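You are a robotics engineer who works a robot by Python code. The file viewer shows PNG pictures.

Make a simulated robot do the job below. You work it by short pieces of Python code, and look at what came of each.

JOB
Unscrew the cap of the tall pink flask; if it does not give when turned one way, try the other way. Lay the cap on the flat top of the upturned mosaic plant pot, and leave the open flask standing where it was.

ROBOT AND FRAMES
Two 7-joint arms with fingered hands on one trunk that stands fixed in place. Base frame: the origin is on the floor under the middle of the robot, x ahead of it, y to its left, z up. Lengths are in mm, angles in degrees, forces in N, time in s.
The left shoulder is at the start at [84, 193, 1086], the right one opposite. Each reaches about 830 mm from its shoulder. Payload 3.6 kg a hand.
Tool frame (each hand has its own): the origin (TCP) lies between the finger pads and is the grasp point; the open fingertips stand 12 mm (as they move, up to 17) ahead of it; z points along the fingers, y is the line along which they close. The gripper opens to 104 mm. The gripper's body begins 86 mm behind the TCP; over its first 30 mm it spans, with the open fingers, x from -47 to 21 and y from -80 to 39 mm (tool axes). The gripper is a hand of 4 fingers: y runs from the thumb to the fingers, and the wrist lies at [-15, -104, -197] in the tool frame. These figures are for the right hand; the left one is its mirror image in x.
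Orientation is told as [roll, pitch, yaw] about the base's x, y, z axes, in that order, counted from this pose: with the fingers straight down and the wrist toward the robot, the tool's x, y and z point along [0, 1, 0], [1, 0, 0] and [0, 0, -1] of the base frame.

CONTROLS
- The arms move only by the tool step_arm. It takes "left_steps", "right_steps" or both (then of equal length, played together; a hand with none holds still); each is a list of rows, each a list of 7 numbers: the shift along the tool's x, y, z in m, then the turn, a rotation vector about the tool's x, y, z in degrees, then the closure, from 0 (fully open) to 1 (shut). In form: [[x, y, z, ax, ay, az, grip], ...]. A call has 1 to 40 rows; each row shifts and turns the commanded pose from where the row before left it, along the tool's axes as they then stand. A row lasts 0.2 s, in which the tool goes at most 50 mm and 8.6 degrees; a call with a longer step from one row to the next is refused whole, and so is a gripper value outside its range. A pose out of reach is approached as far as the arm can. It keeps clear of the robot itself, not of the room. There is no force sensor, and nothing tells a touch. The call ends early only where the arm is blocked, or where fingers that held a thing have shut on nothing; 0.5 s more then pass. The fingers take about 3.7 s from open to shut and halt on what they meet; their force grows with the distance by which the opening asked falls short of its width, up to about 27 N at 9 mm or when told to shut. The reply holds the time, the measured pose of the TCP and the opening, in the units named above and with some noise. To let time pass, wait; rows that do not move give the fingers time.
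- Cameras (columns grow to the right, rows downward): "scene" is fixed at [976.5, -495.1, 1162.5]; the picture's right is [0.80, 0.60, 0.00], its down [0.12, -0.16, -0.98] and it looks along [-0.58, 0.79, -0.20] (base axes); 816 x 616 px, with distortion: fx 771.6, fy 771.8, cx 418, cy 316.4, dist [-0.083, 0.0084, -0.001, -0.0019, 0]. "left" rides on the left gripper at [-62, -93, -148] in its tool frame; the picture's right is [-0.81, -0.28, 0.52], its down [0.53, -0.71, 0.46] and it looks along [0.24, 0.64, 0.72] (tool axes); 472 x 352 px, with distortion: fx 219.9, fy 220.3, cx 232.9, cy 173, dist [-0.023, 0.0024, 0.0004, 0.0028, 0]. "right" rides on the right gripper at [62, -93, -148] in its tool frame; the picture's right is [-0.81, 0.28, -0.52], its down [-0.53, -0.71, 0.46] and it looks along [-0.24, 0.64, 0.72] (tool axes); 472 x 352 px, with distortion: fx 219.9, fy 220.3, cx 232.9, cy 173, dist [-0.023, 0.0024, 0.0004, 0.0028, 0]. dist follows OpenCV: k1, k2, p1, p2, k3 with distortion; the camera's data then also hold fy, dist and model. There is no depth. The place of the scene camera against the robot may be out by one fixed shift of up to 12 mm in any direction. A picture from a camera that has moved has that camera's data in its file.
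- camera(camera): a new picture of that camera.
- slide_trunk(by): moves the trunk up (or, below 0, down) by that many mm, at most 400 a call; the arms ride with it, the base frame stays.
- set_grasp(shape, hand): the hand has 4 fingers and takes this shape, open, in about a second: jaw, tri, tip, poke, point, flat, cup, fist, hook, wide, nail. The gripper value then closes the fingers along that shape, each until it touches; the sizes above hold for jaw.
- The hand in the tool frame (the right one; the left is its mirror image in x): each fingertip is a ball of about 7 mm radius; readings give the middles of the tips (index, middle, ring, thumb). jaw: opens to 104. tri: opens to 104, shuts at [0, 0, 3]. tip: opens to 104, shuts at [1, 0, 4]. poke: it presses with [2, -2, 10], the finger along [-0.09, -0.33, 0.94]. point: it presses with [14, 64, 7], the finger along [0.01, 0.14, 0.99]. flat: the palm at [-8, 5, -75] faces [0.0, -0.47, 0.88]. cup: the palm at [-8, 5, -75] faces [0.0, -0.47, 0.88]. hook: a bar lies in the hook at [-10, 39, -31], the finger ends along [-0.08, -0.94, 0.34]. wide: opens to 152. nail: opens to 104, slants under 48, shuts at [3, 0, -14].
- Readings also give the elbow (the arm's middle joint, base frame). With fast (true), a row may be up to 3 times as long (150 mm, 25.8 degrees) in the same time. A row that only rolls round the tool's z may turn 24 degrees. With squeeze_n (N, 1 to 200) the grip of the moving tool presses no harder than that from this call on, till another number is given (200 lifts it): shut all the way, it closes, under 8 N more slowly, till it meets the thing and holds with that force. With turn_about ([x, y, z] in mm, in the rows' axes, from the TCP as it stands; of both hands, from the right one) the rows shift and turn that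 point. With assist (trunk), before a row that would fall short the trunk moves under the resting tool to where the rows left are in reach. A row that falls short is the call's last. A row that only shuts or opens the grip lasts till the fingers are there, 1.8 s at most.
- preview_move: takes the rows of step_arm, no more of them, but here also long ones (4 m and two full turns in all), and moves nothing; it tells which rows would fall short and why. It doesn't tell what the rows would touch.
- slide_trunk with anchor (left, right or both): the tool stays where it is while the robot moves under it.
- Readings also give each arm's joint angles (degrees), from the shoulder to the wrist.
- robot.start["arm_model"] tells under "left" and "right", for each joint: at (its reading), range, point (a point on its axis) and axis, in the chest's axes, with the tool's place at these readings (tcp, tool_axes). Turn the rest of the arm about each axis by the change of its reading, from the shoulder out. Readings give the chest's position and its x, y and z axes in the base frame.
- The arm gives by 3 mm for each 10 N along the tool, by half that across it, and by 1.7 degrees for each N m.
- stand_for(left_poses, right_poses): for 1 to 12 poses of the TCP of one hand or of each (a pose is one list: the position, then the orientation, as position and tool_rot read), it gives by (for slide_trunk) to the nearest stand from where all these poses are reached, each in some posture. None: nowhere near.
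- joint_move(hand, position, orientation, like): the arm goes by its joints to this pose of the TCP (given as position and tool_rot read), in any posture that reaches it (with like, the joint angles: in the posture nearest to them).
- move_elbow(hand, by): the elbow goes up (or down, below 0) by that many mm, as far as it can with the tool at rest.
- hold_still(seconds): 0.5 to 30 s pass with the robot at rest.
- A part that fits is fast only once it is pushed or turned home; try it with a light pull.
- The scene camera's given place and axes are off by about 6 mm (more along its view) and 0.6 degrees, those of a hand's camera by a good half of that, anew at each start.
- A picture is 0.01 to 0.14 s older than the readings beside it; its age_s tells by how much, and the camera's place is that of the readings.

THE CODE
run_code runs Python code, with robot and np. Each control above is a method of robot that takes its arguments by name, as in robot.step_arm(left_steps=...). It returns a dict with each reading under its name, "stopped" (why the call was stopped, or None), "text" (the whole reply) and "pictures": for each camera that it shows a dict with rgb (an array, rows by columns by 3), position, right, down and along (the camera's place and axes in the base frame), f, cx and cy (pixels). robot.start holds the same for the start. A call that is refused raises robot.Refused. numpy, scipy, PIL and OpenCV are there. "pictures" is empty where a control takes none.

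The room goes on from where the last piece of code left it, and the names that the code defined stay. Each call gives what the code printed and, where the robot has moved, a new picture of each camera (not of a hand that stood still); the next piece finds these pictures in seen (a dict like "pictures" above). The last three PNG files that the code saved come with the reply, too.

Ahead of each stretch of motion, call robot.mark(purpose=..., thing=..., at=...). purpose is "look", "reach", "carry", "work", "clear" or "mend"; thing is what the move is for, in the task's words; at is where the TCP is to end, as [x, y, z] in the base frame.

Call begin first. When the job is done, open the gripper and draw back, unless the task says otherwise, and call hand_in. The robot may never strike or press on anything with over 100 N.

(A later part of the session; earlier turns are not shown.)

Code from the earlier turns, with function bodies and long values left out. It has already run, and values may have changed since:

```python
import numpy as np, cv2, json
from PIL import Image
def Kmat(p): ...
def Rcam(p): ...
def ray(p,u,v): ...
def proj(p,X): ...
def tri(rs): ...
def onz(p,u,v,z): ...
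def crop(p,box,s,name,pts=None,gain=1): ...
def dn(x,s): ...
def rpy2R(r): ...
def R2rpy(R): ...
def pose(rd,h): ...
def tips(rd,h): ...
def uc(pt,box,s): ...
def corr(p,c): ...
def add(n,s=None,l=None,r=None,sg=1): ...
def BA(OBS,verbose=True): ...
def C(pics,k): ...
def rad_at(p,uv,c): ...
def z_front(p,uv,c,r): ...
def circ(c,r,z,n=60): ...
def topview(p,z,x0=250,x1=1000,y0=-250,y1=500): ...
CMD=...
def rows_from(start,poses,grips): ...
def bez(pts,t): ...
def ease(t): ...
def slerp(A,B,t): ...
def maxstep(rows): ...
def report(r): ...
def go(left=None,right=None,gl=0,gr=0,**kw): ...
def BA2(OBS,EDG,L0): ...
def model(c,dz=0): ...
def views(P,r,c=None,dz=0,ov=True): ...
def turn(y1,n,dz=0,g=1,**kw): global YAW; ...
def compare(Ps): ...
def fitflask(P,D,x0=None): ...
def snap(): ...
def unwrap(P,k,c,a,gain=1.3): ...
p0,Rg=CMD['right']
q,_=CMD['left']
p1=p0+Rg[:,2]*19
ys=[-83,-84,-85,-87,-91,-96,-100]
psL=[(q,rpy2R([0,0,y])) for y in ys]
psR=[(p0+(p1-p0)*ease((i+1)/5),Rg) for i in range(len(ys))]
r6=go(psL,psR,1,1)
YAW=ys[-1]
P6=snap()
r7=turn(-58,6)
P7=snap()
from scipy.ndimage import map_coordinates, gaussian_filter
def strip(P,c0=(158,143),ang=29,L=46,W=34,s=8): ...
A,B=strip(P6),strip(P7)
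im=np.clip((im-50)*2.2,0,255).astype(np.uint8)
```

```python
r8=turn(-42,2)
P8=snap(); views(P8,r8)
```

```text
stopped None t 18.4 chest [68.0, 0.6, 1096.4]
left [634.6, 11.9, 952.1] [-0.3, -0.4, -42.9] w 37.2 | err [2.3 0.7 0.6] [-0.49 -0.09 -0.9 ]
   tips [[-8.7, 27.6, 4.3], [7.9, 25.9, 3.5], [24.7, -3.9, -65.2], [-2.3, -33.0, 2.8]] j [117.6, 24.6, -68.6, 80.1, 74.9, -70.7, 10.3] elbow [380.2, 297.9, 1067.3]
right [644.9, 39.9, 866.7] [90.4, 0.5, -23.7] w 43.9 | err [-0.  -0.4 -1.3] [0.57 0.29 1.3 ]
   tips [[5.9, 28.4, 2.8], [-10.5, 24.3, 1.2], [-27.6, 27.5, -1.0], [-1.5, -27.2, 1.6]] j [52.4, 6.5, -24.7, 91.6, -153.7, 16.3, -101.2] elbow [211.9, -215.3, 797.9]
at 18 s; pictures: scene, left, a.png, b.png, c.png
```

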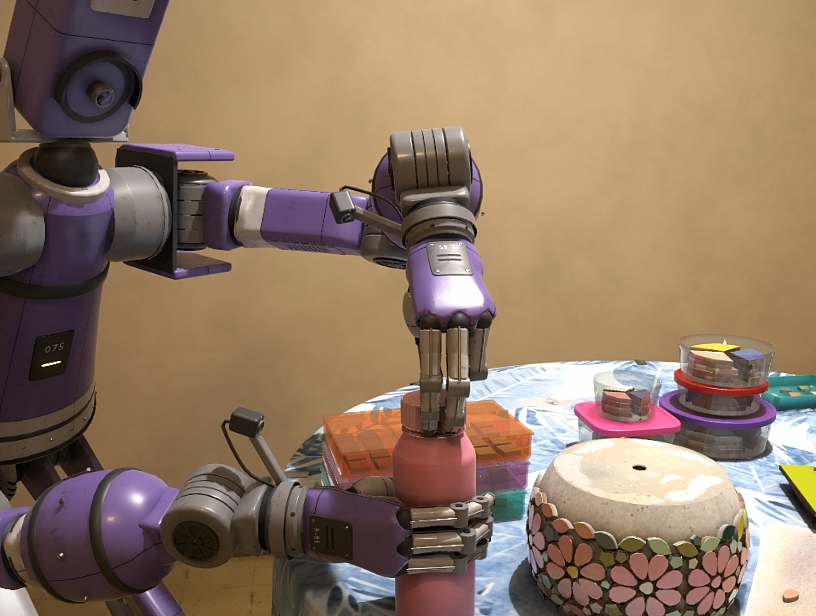

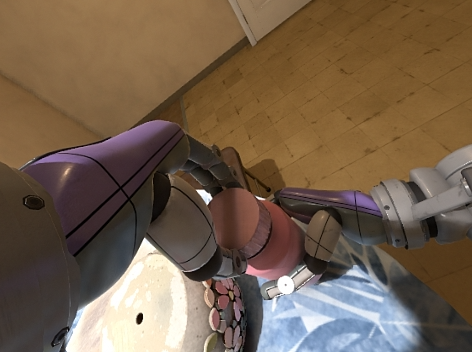

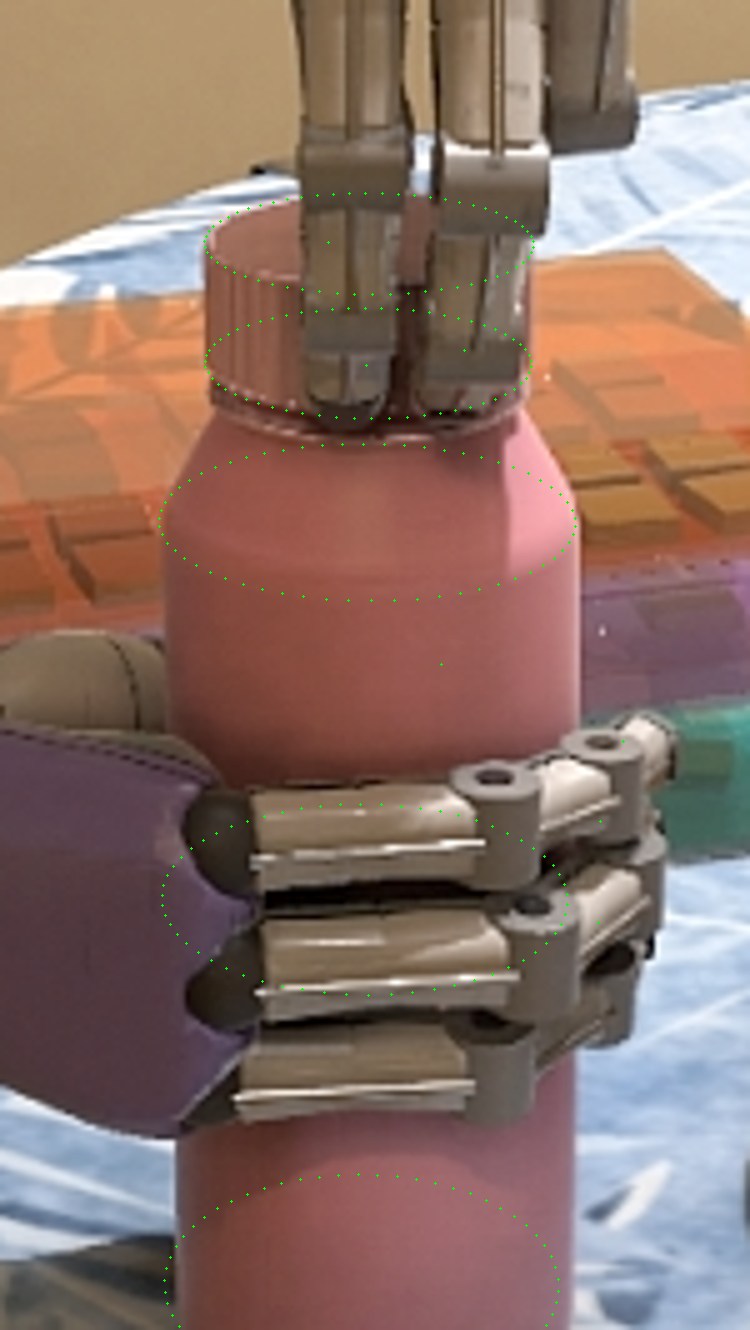

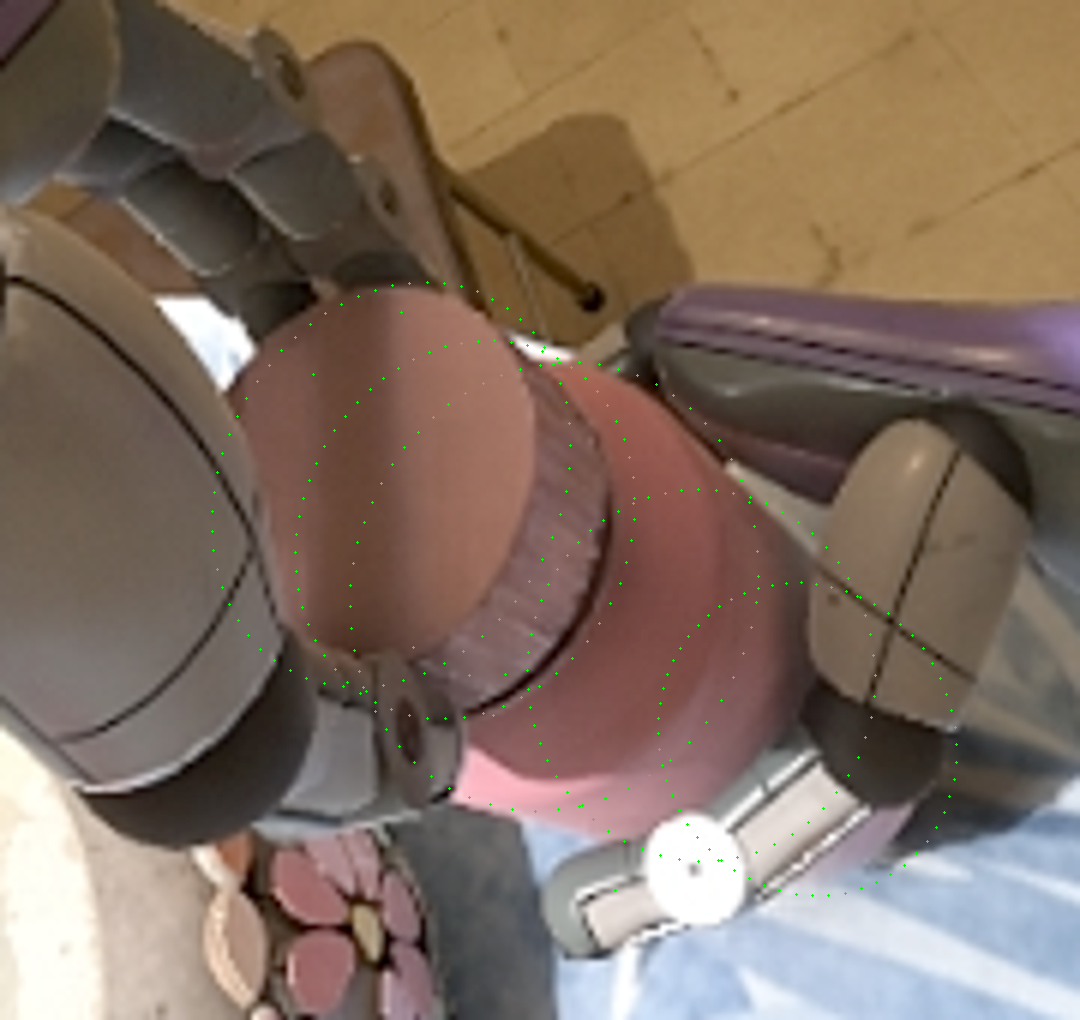

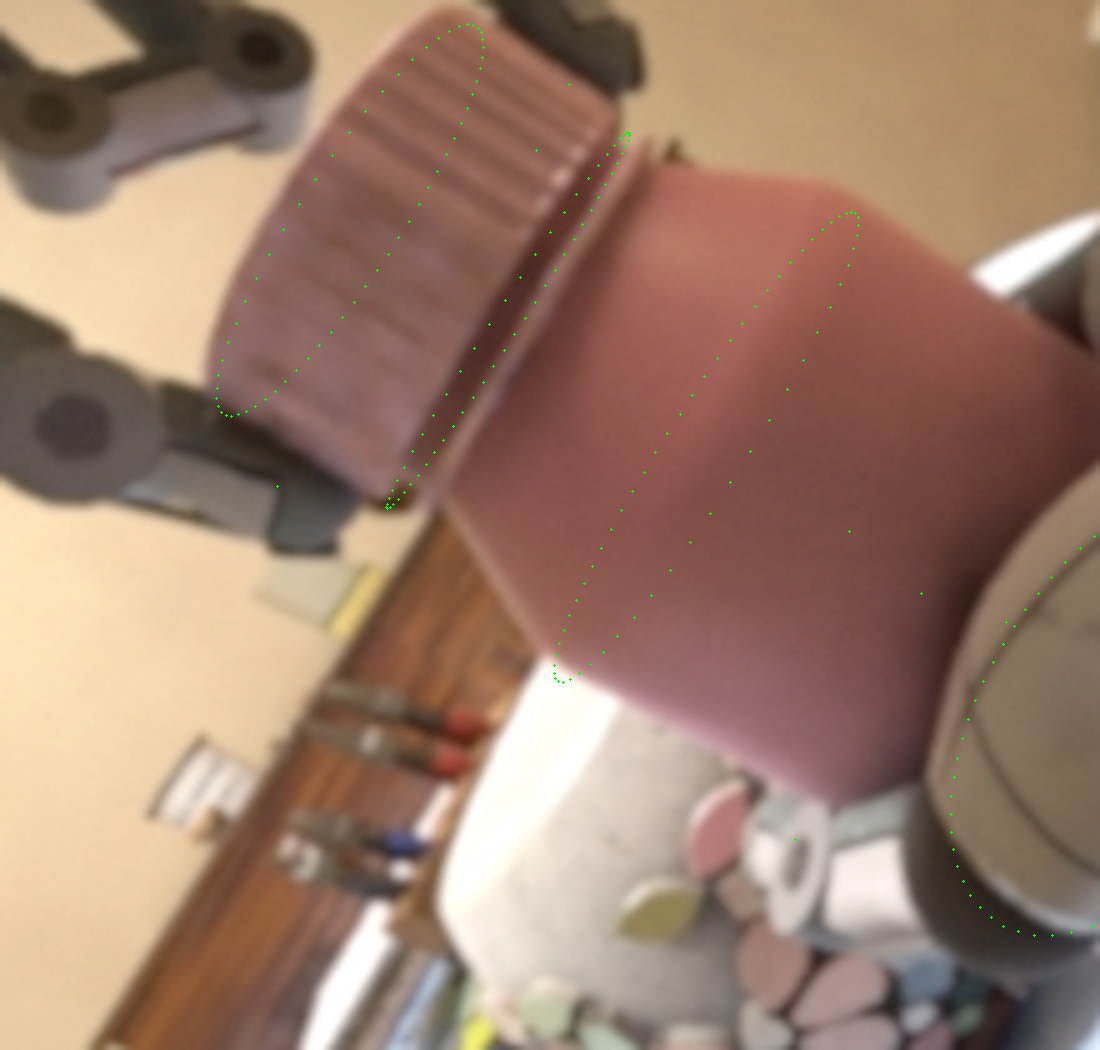

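```python
def gapm(P):
    A=strip(P,L=52).astype(float); g=A.mean(2); out=[]
    for c in (190,250,310,370):
        pr=gaussian_filter(g[:,c-25:c+25].mean(1),3); d=np.gradient(pr)
        top=np.argmin(d[:200]); dark=400+np.argmin(pr[400:510]); ring=dark+np.argmax(pr[dark:dark+70]); bot=dark-70+np.argmin(d[dark-70:dark])
        out.append((int(ring-top),int(ring-bot),int(bot-top)))
    return out
for P in (P6,P7,P8): print(gapm(P))
im=np.hstack([strip(P,L=52) for P in(P6,P7,P8)]).astype(float); Image.fromarray(np.clip((im-40)*2,0,255).astype(np.uint8)).save('a.png')
```

```text
[(435, 66, 369), (439, 66, 373), (444, 70, 374), (446, 70, 376)]
[(437, 63, 374), (443, 65, 378), (442, 68, 374), (439, 63, 376)]
[(452, 70, 382), (453, 70, 383), (453, 72, 381), (449, 68, 381)]
at 18 s; pictures: a.png
```

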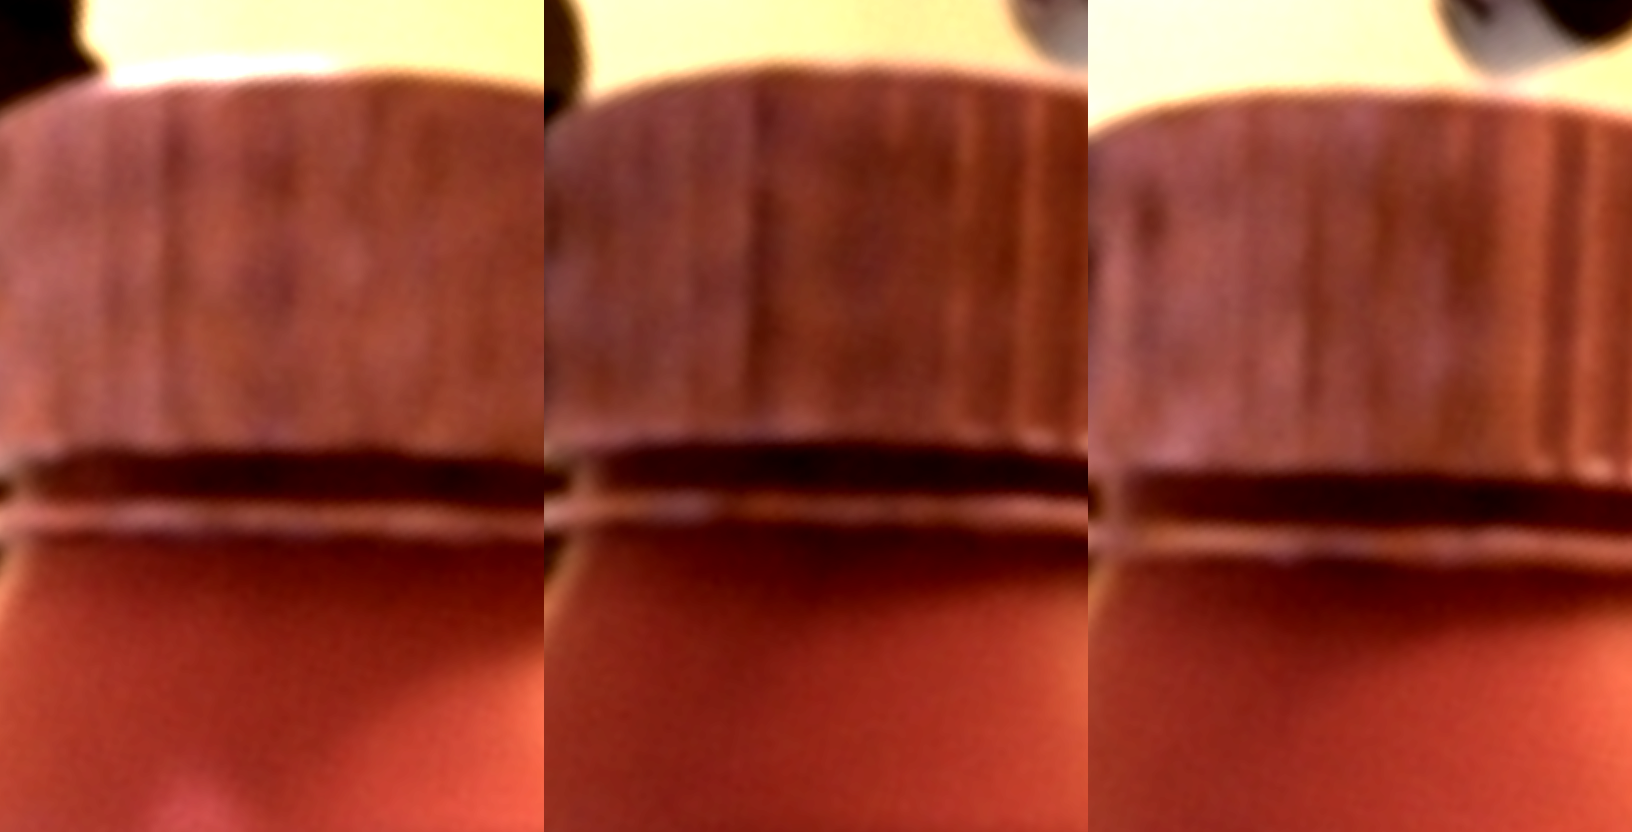

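```python
r9=turn(6,7,dz=.4)
P9=snap(); views(P9,r9)
print(gapm(P9))
im=np.hstack([strip(P,L=52) for P in(P7,P8,P9)]).astype(float); Image.fromarray(np.clip((im-40)*2,0,255).astype(np.uint8)).save('b.png')
```

```text
stopped None t 20.2 chest [68.3, -1.7, 1097.9]
left [633.1, 12.0, 953.2] [-0.2, -0.1, 6.1] w 37.2 | err [0.8 0.8 1.3] [-0.19 -0.12  0.1 ]
   tips [[-8.1, 27.9, 4.2], [9.6, 26.1, 3.9], [24.7, -3.9, -65.2], [-0.3, -33.1, 3.6]] j [121.1, 17.8, -75.0, 85.1, 51.4, -91.0, 67.9] elbow [389.9, 261.9, 1081.6]
right [645.4, 39.7, 866.5] [90.6, 0.4, -24.9] w 43.9 | err [ 0.5 -0.6 -1.5] [0.71 0.11 0.1 ]
   tips [[5.2, 28.1, 2.4], [-10.5, 24.3, 1.2], [-28.3, 26.7, -0.1], [0.0, -27.1, 1.1]] j [51.5, 4.9, -23.5, 91.6, -155.4, 16.3, -101.4] elbow [207.4, -205.3, 798.3]
[(287, 28, 259), (457, 79, 378), (460, 86, 374), (453, 81, 372)]
at 20 s; pictures: scene, left, a.png, c.png, b.png
```

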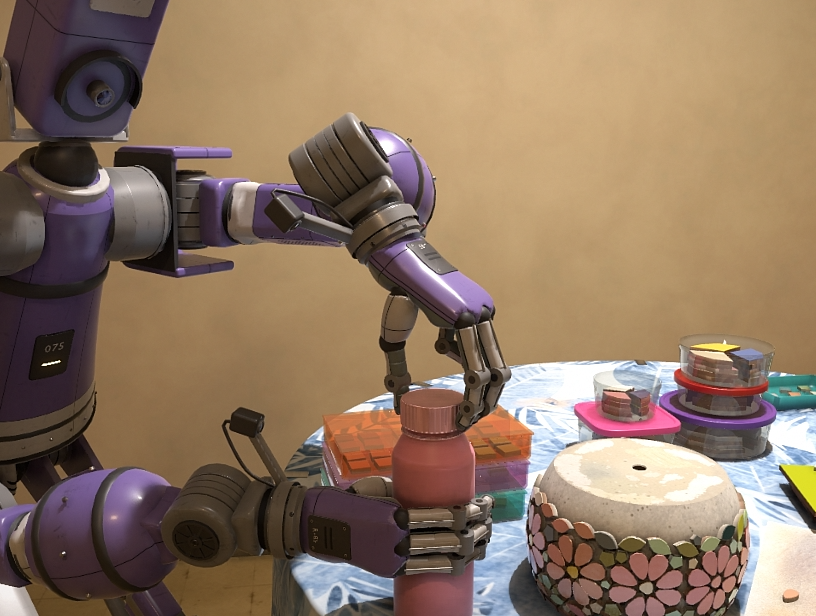

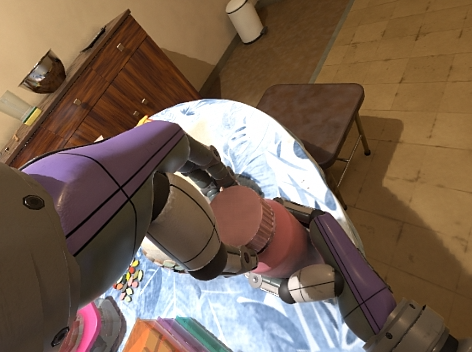

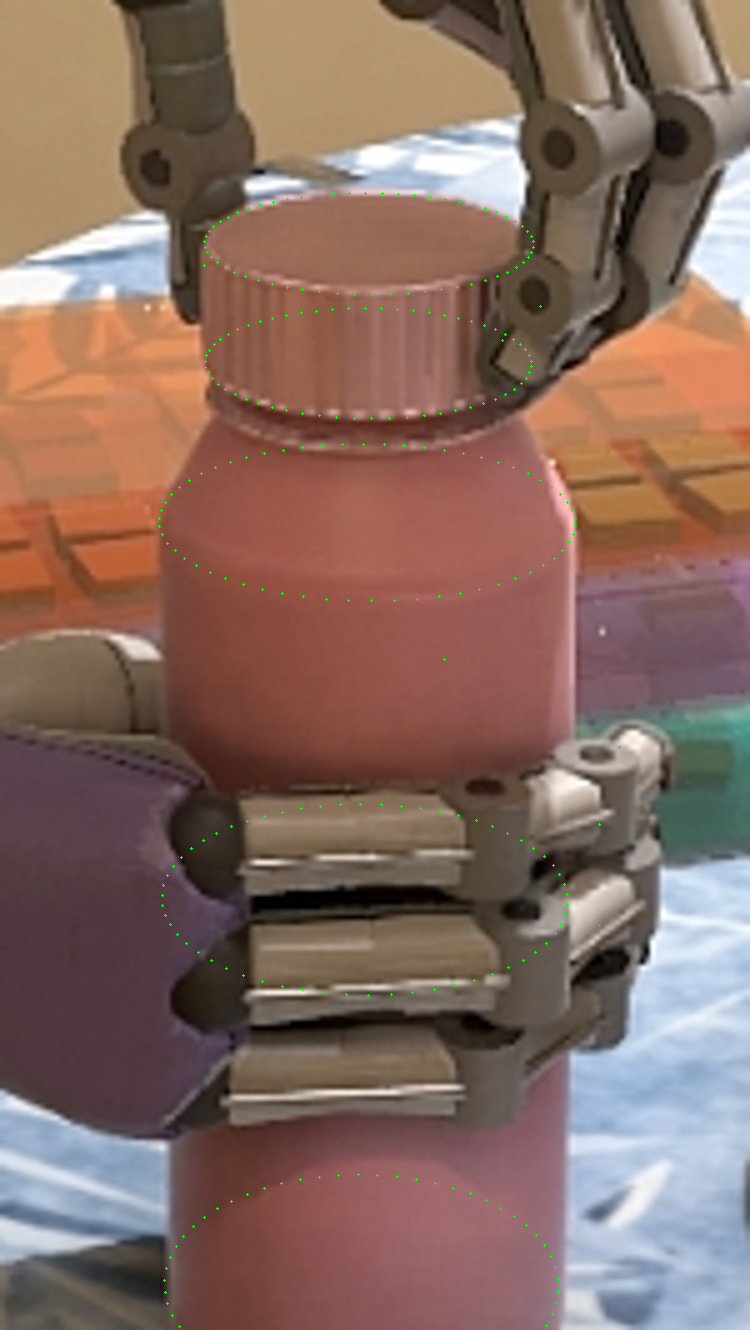

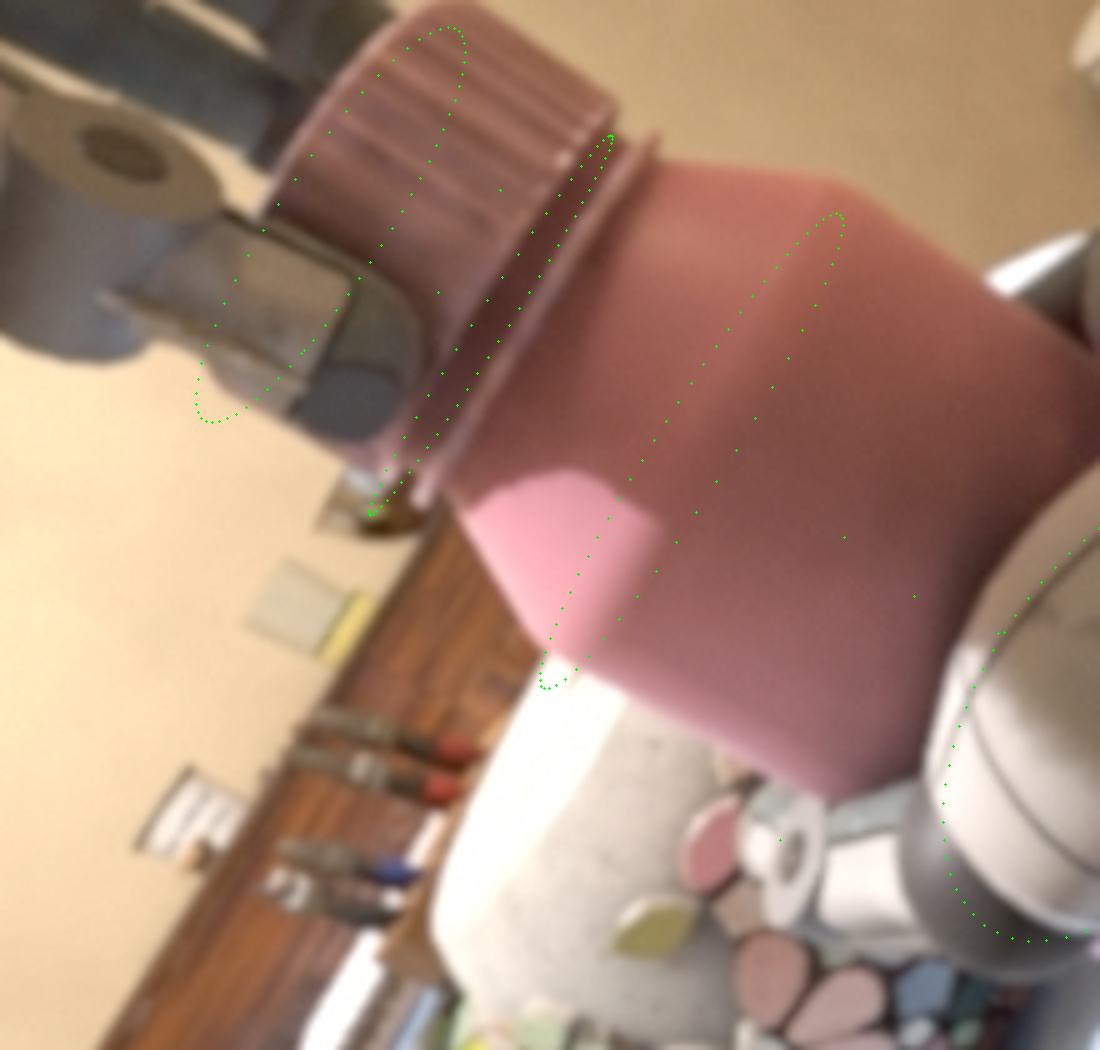

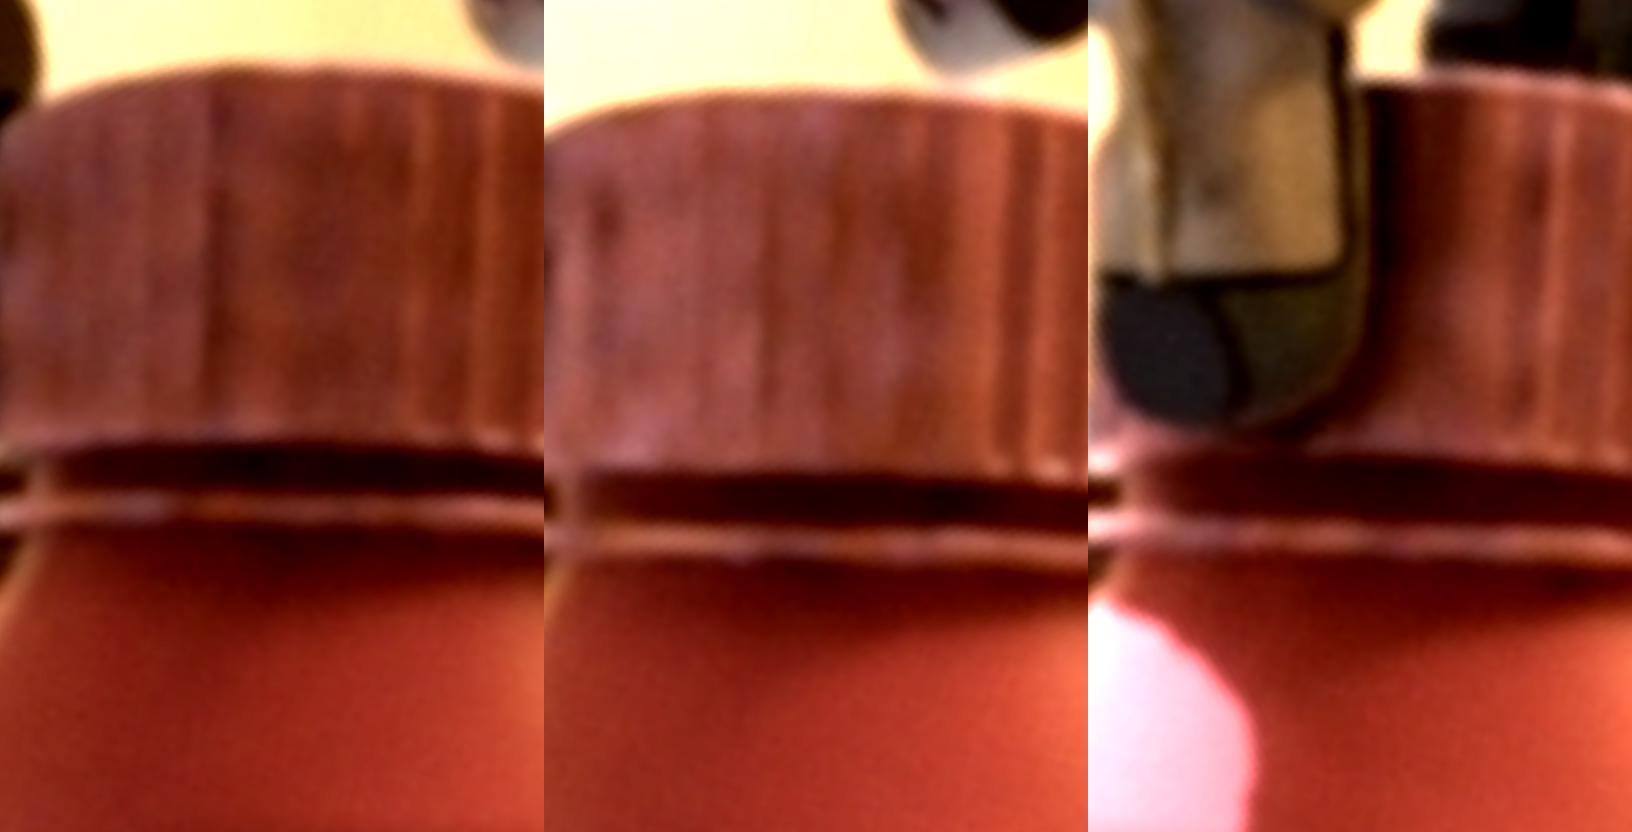

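```python
q,_=CMD['left']
ps=[(q+[0,0,2.4*(y-6)/69],rpy2R([0,0,y])) for y in np.linspace(6,75,10)[1:]]
pv=robot.preview_move(left_steps=rows_from(CMD['left'],ps,1))['text']; print(pv); print([l for l in r9['text'].split('\n') if 'allow' in l])
if pv.startswith('every'):
    r10=turn(75,7,dz=2.4)
    P10=snap(); views(P10,r10)
    print(gapm(P10)); print([l for l in r10['text'].split('\n') if 'allow' in l])
    im=np.hstack([strip(P,L=52) for P in(P8,P9,P10)]).astype(float); Image.fromarray(np.clip((im-40)*2,0,255).astype(np.uint8)).save('b.png')
```

```text
every row is in reach
left fingertips at the last pose, as now bent (base frame): [[648.0, 35.0, 951.0], [631.0, 38.0, 951.0], [608.0, 13.0, 1020.0], [624.0, -22.0, 952.0]]
["left joints allow a turn about the tool's z of: [110.0, -70.0]"]
stopped None t 21.9 chest [67.6, 0.4, 1099.7]
left [632.4, 11.6, 954.0] [0.1, 0.2, 75.3] w 37.1 | err [ 0.1  0.4 -0.3] [-0.17  0.15  0.3 ]
   tips [[-8.1, 27.9, 4.2], [9.6, 26.1, 3.9], [24.7, -3.9, -65.2], [2.1, -32.5, 3.6]] j [129.9, -8.7, -88.7, 41.2, 61.6, -114.6, 116.6] elbow [386.6, 118.6, 1124.8]
right [646.1, 40.5, 867.5] [90.5, 0.5, -24.8] w 43.9 | err [ 1.2  0.2 -0.5] [0.66 0.24 0.2 ]
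   tips [[5.2, 28.1, 2.4], [-10.5, 24.3, 1.2], [-27.6, 28.2, -0.5], [1.4, -25.7, 1.2]] j [51.5, 5.1, -23.7, 91.1, -155.1, 16.0, -101.4] elbow [206.0, -209.8, 800.5]
[(454, 89, 365), (461, 89, 372), (463, 88, 375), (466, 87, 379)]
["left joints allow a turn about the tool's z of: [180.0, -10.0]"]
at 22 s; pictures: scene, left, a.png, c.png, b.png
```

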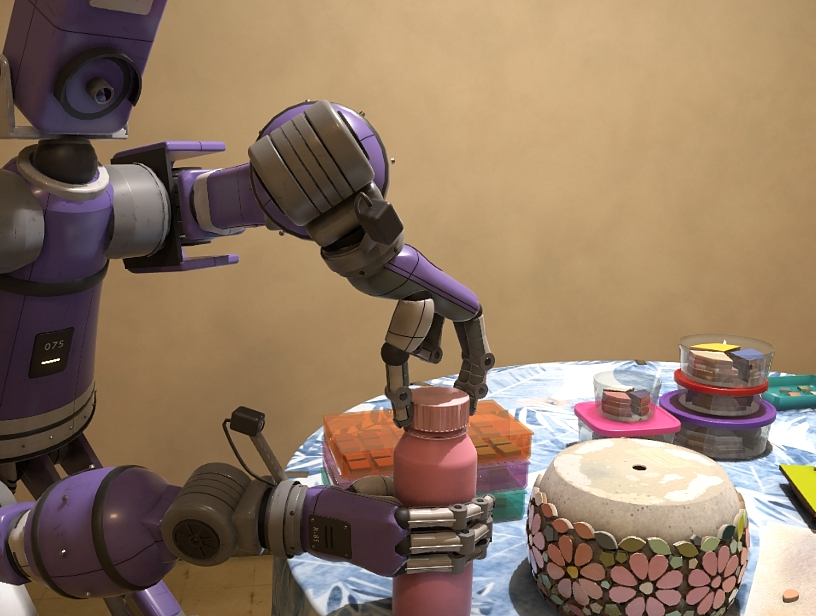

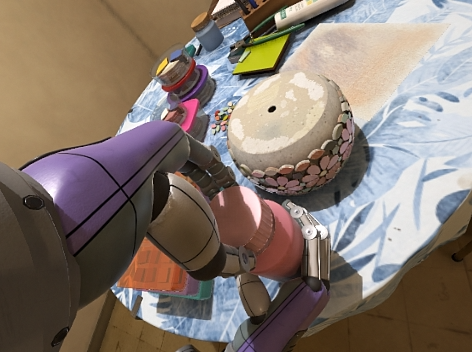

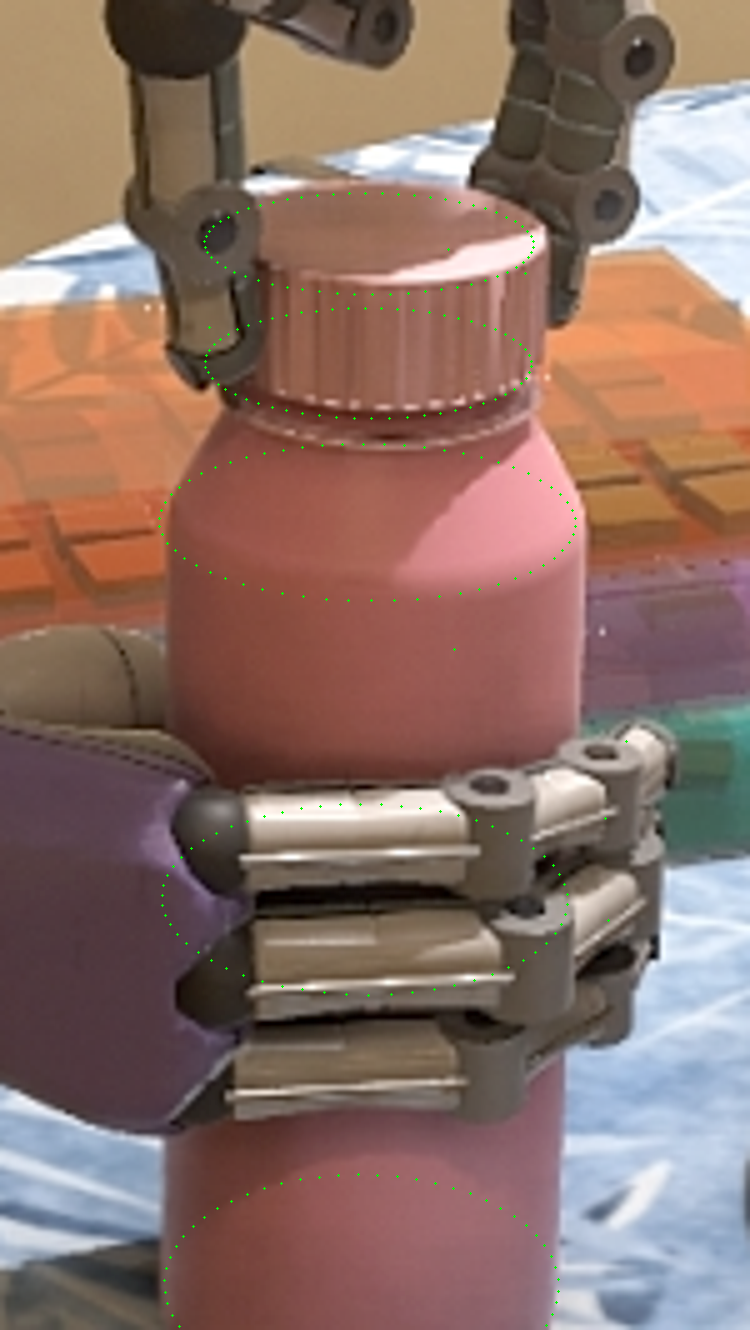

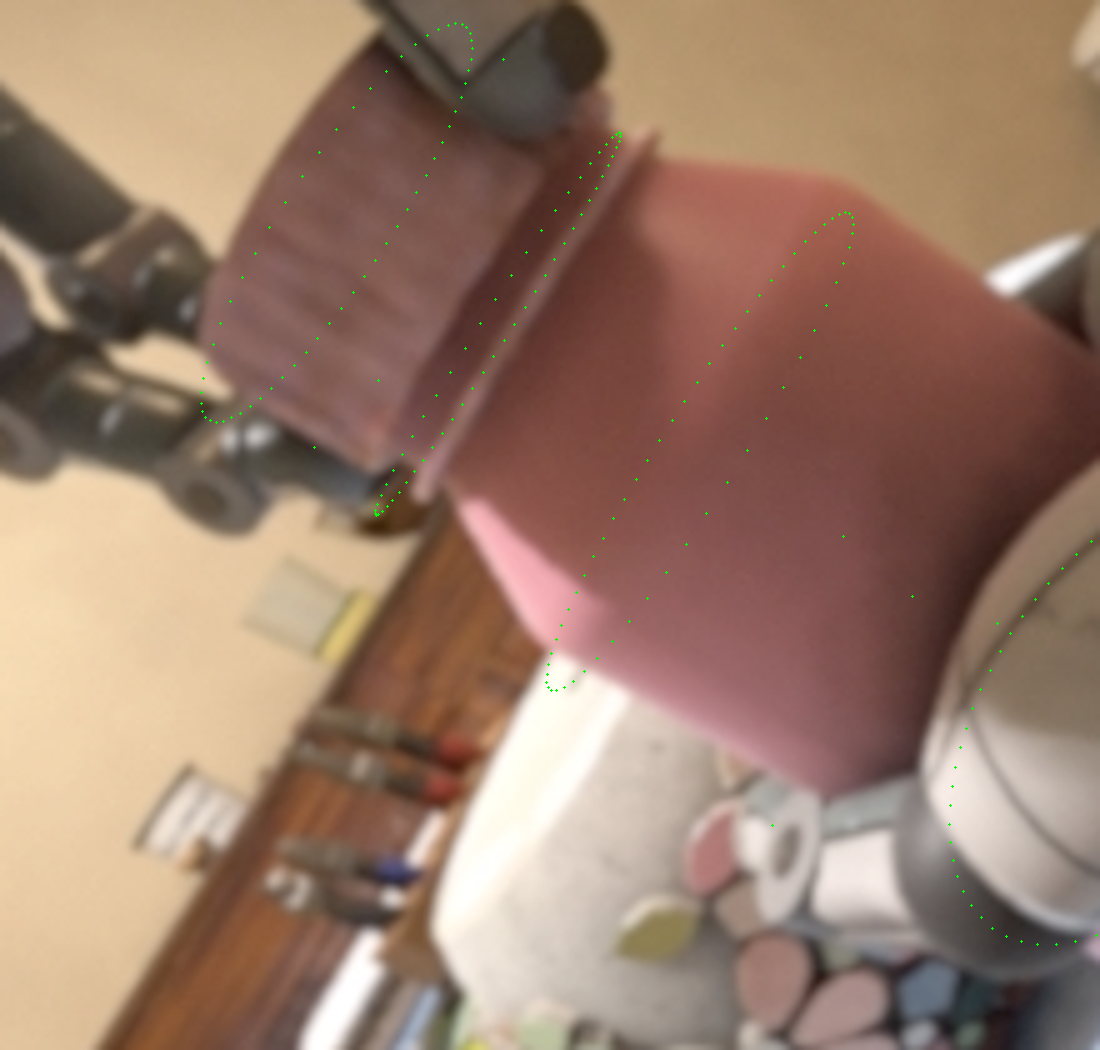

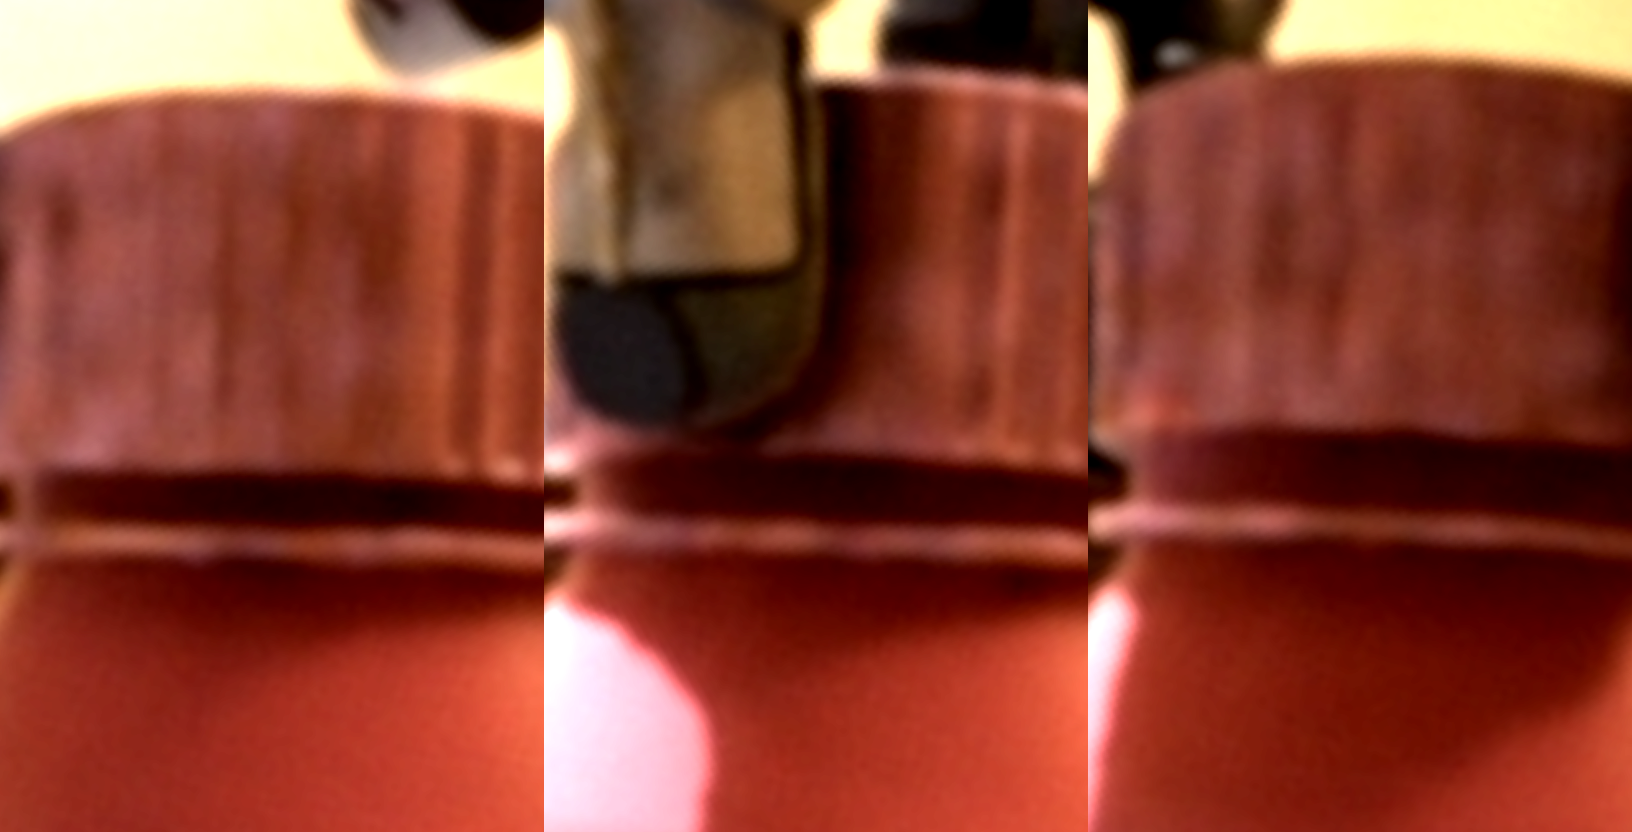

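```python
def stroke(y0=-90,y1=72,zgrip=None,dz=3.0):
    global YAW
    q,Q=CMD['left']; ps=[(q,Q)]; gs=[.3]
    zg=q[2] if zgrip is None else zgrip
    w=np.ones(12); w[0]=w[-1]=.5; s=np.cumsum(w)/w.sum()
    for t in s: ps.append((np.array([q[0],q[1],q[2]+(zg-q[2])*t]),rpy2R([0,0,YAW+(y0-YAW)*t]))); gs.append(.3)
    ps.append(ps[-1]); gs.append(1); q=ps[-1][0]
    w=np.ones(14); w[0]=w[-1]=.5; s=np.cumsum(w)/w.sum()
    for t in s: ps.append((q+[0,0,dz*t],rpy2R([0,0,y0+(y1-y0)*t]))); gs.append(1)
    pv=robot.preview_move(left_steps=rows_from(CMD['left'],ps,gs))['text']; print(pv.split('\n')[0])
    assert pv.startswith('every')
    robot.mark(purpose='work',thing='cap of the tall pink flask',at=[float(x) for x in ps[-1][0].round(1)])
    r=go(ps,None,gs); YAW=y1; return r
r11=stroke(zgrip=953.3,dz=3.4)
P11=snap(); views(P11,r11)
print(gapm(P11))
im=np.hstack([strip(P,L=60) for P in(P8,P10,P11)]).astype(float); Image.fromarray(np.clip((im-40)*2,0,255).astype(np.uint8)).save('b.png')
```

```text
every row is in reach
stopped None t 30.6 chest [67.6, -0.1, 1098.1]
left [632.8, 11.7, 959.1] [-0.2, 0.0, 72.1] w 40.0 | err [0.5 0.5 2.4] [-0.06 -0.19  0.1 ]
   tips [[-8.3, 29.5, 4.5], [9.8, 27.9, 4.5], [25.0, -3.5, -66.0], [0.4, -31.1, 3.0]] j [131.8, -7.2, -91.9, 44.6, 65.1, -112.8, 116.2] elbow [386.9, 122.8, 1130.3]
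right [646.1, 40.7, 865.6] [90.5, 0.5, -24.9] w 43.9 | err [ 1.2  0.4 -2.4] [0.66 0.24 0.1 ]
   tips [[4.7, 27.9, 2.9], [-10.5, 24.3, 1.2], [-27.4, 26.3, 0.0], [0.8, -26.8, 0.5]] j [51.5, 4.9, -23.5, 91.3, -155.3, 16.3, -101.5] elbow [205.4, -207.0, 799.4]
[(327, 61, 266), (498, 53, 445), (509, 44, 465), (378, 58, 320)]
at 31 s; pictures: scene, left, a.png, c.png, b.png
```

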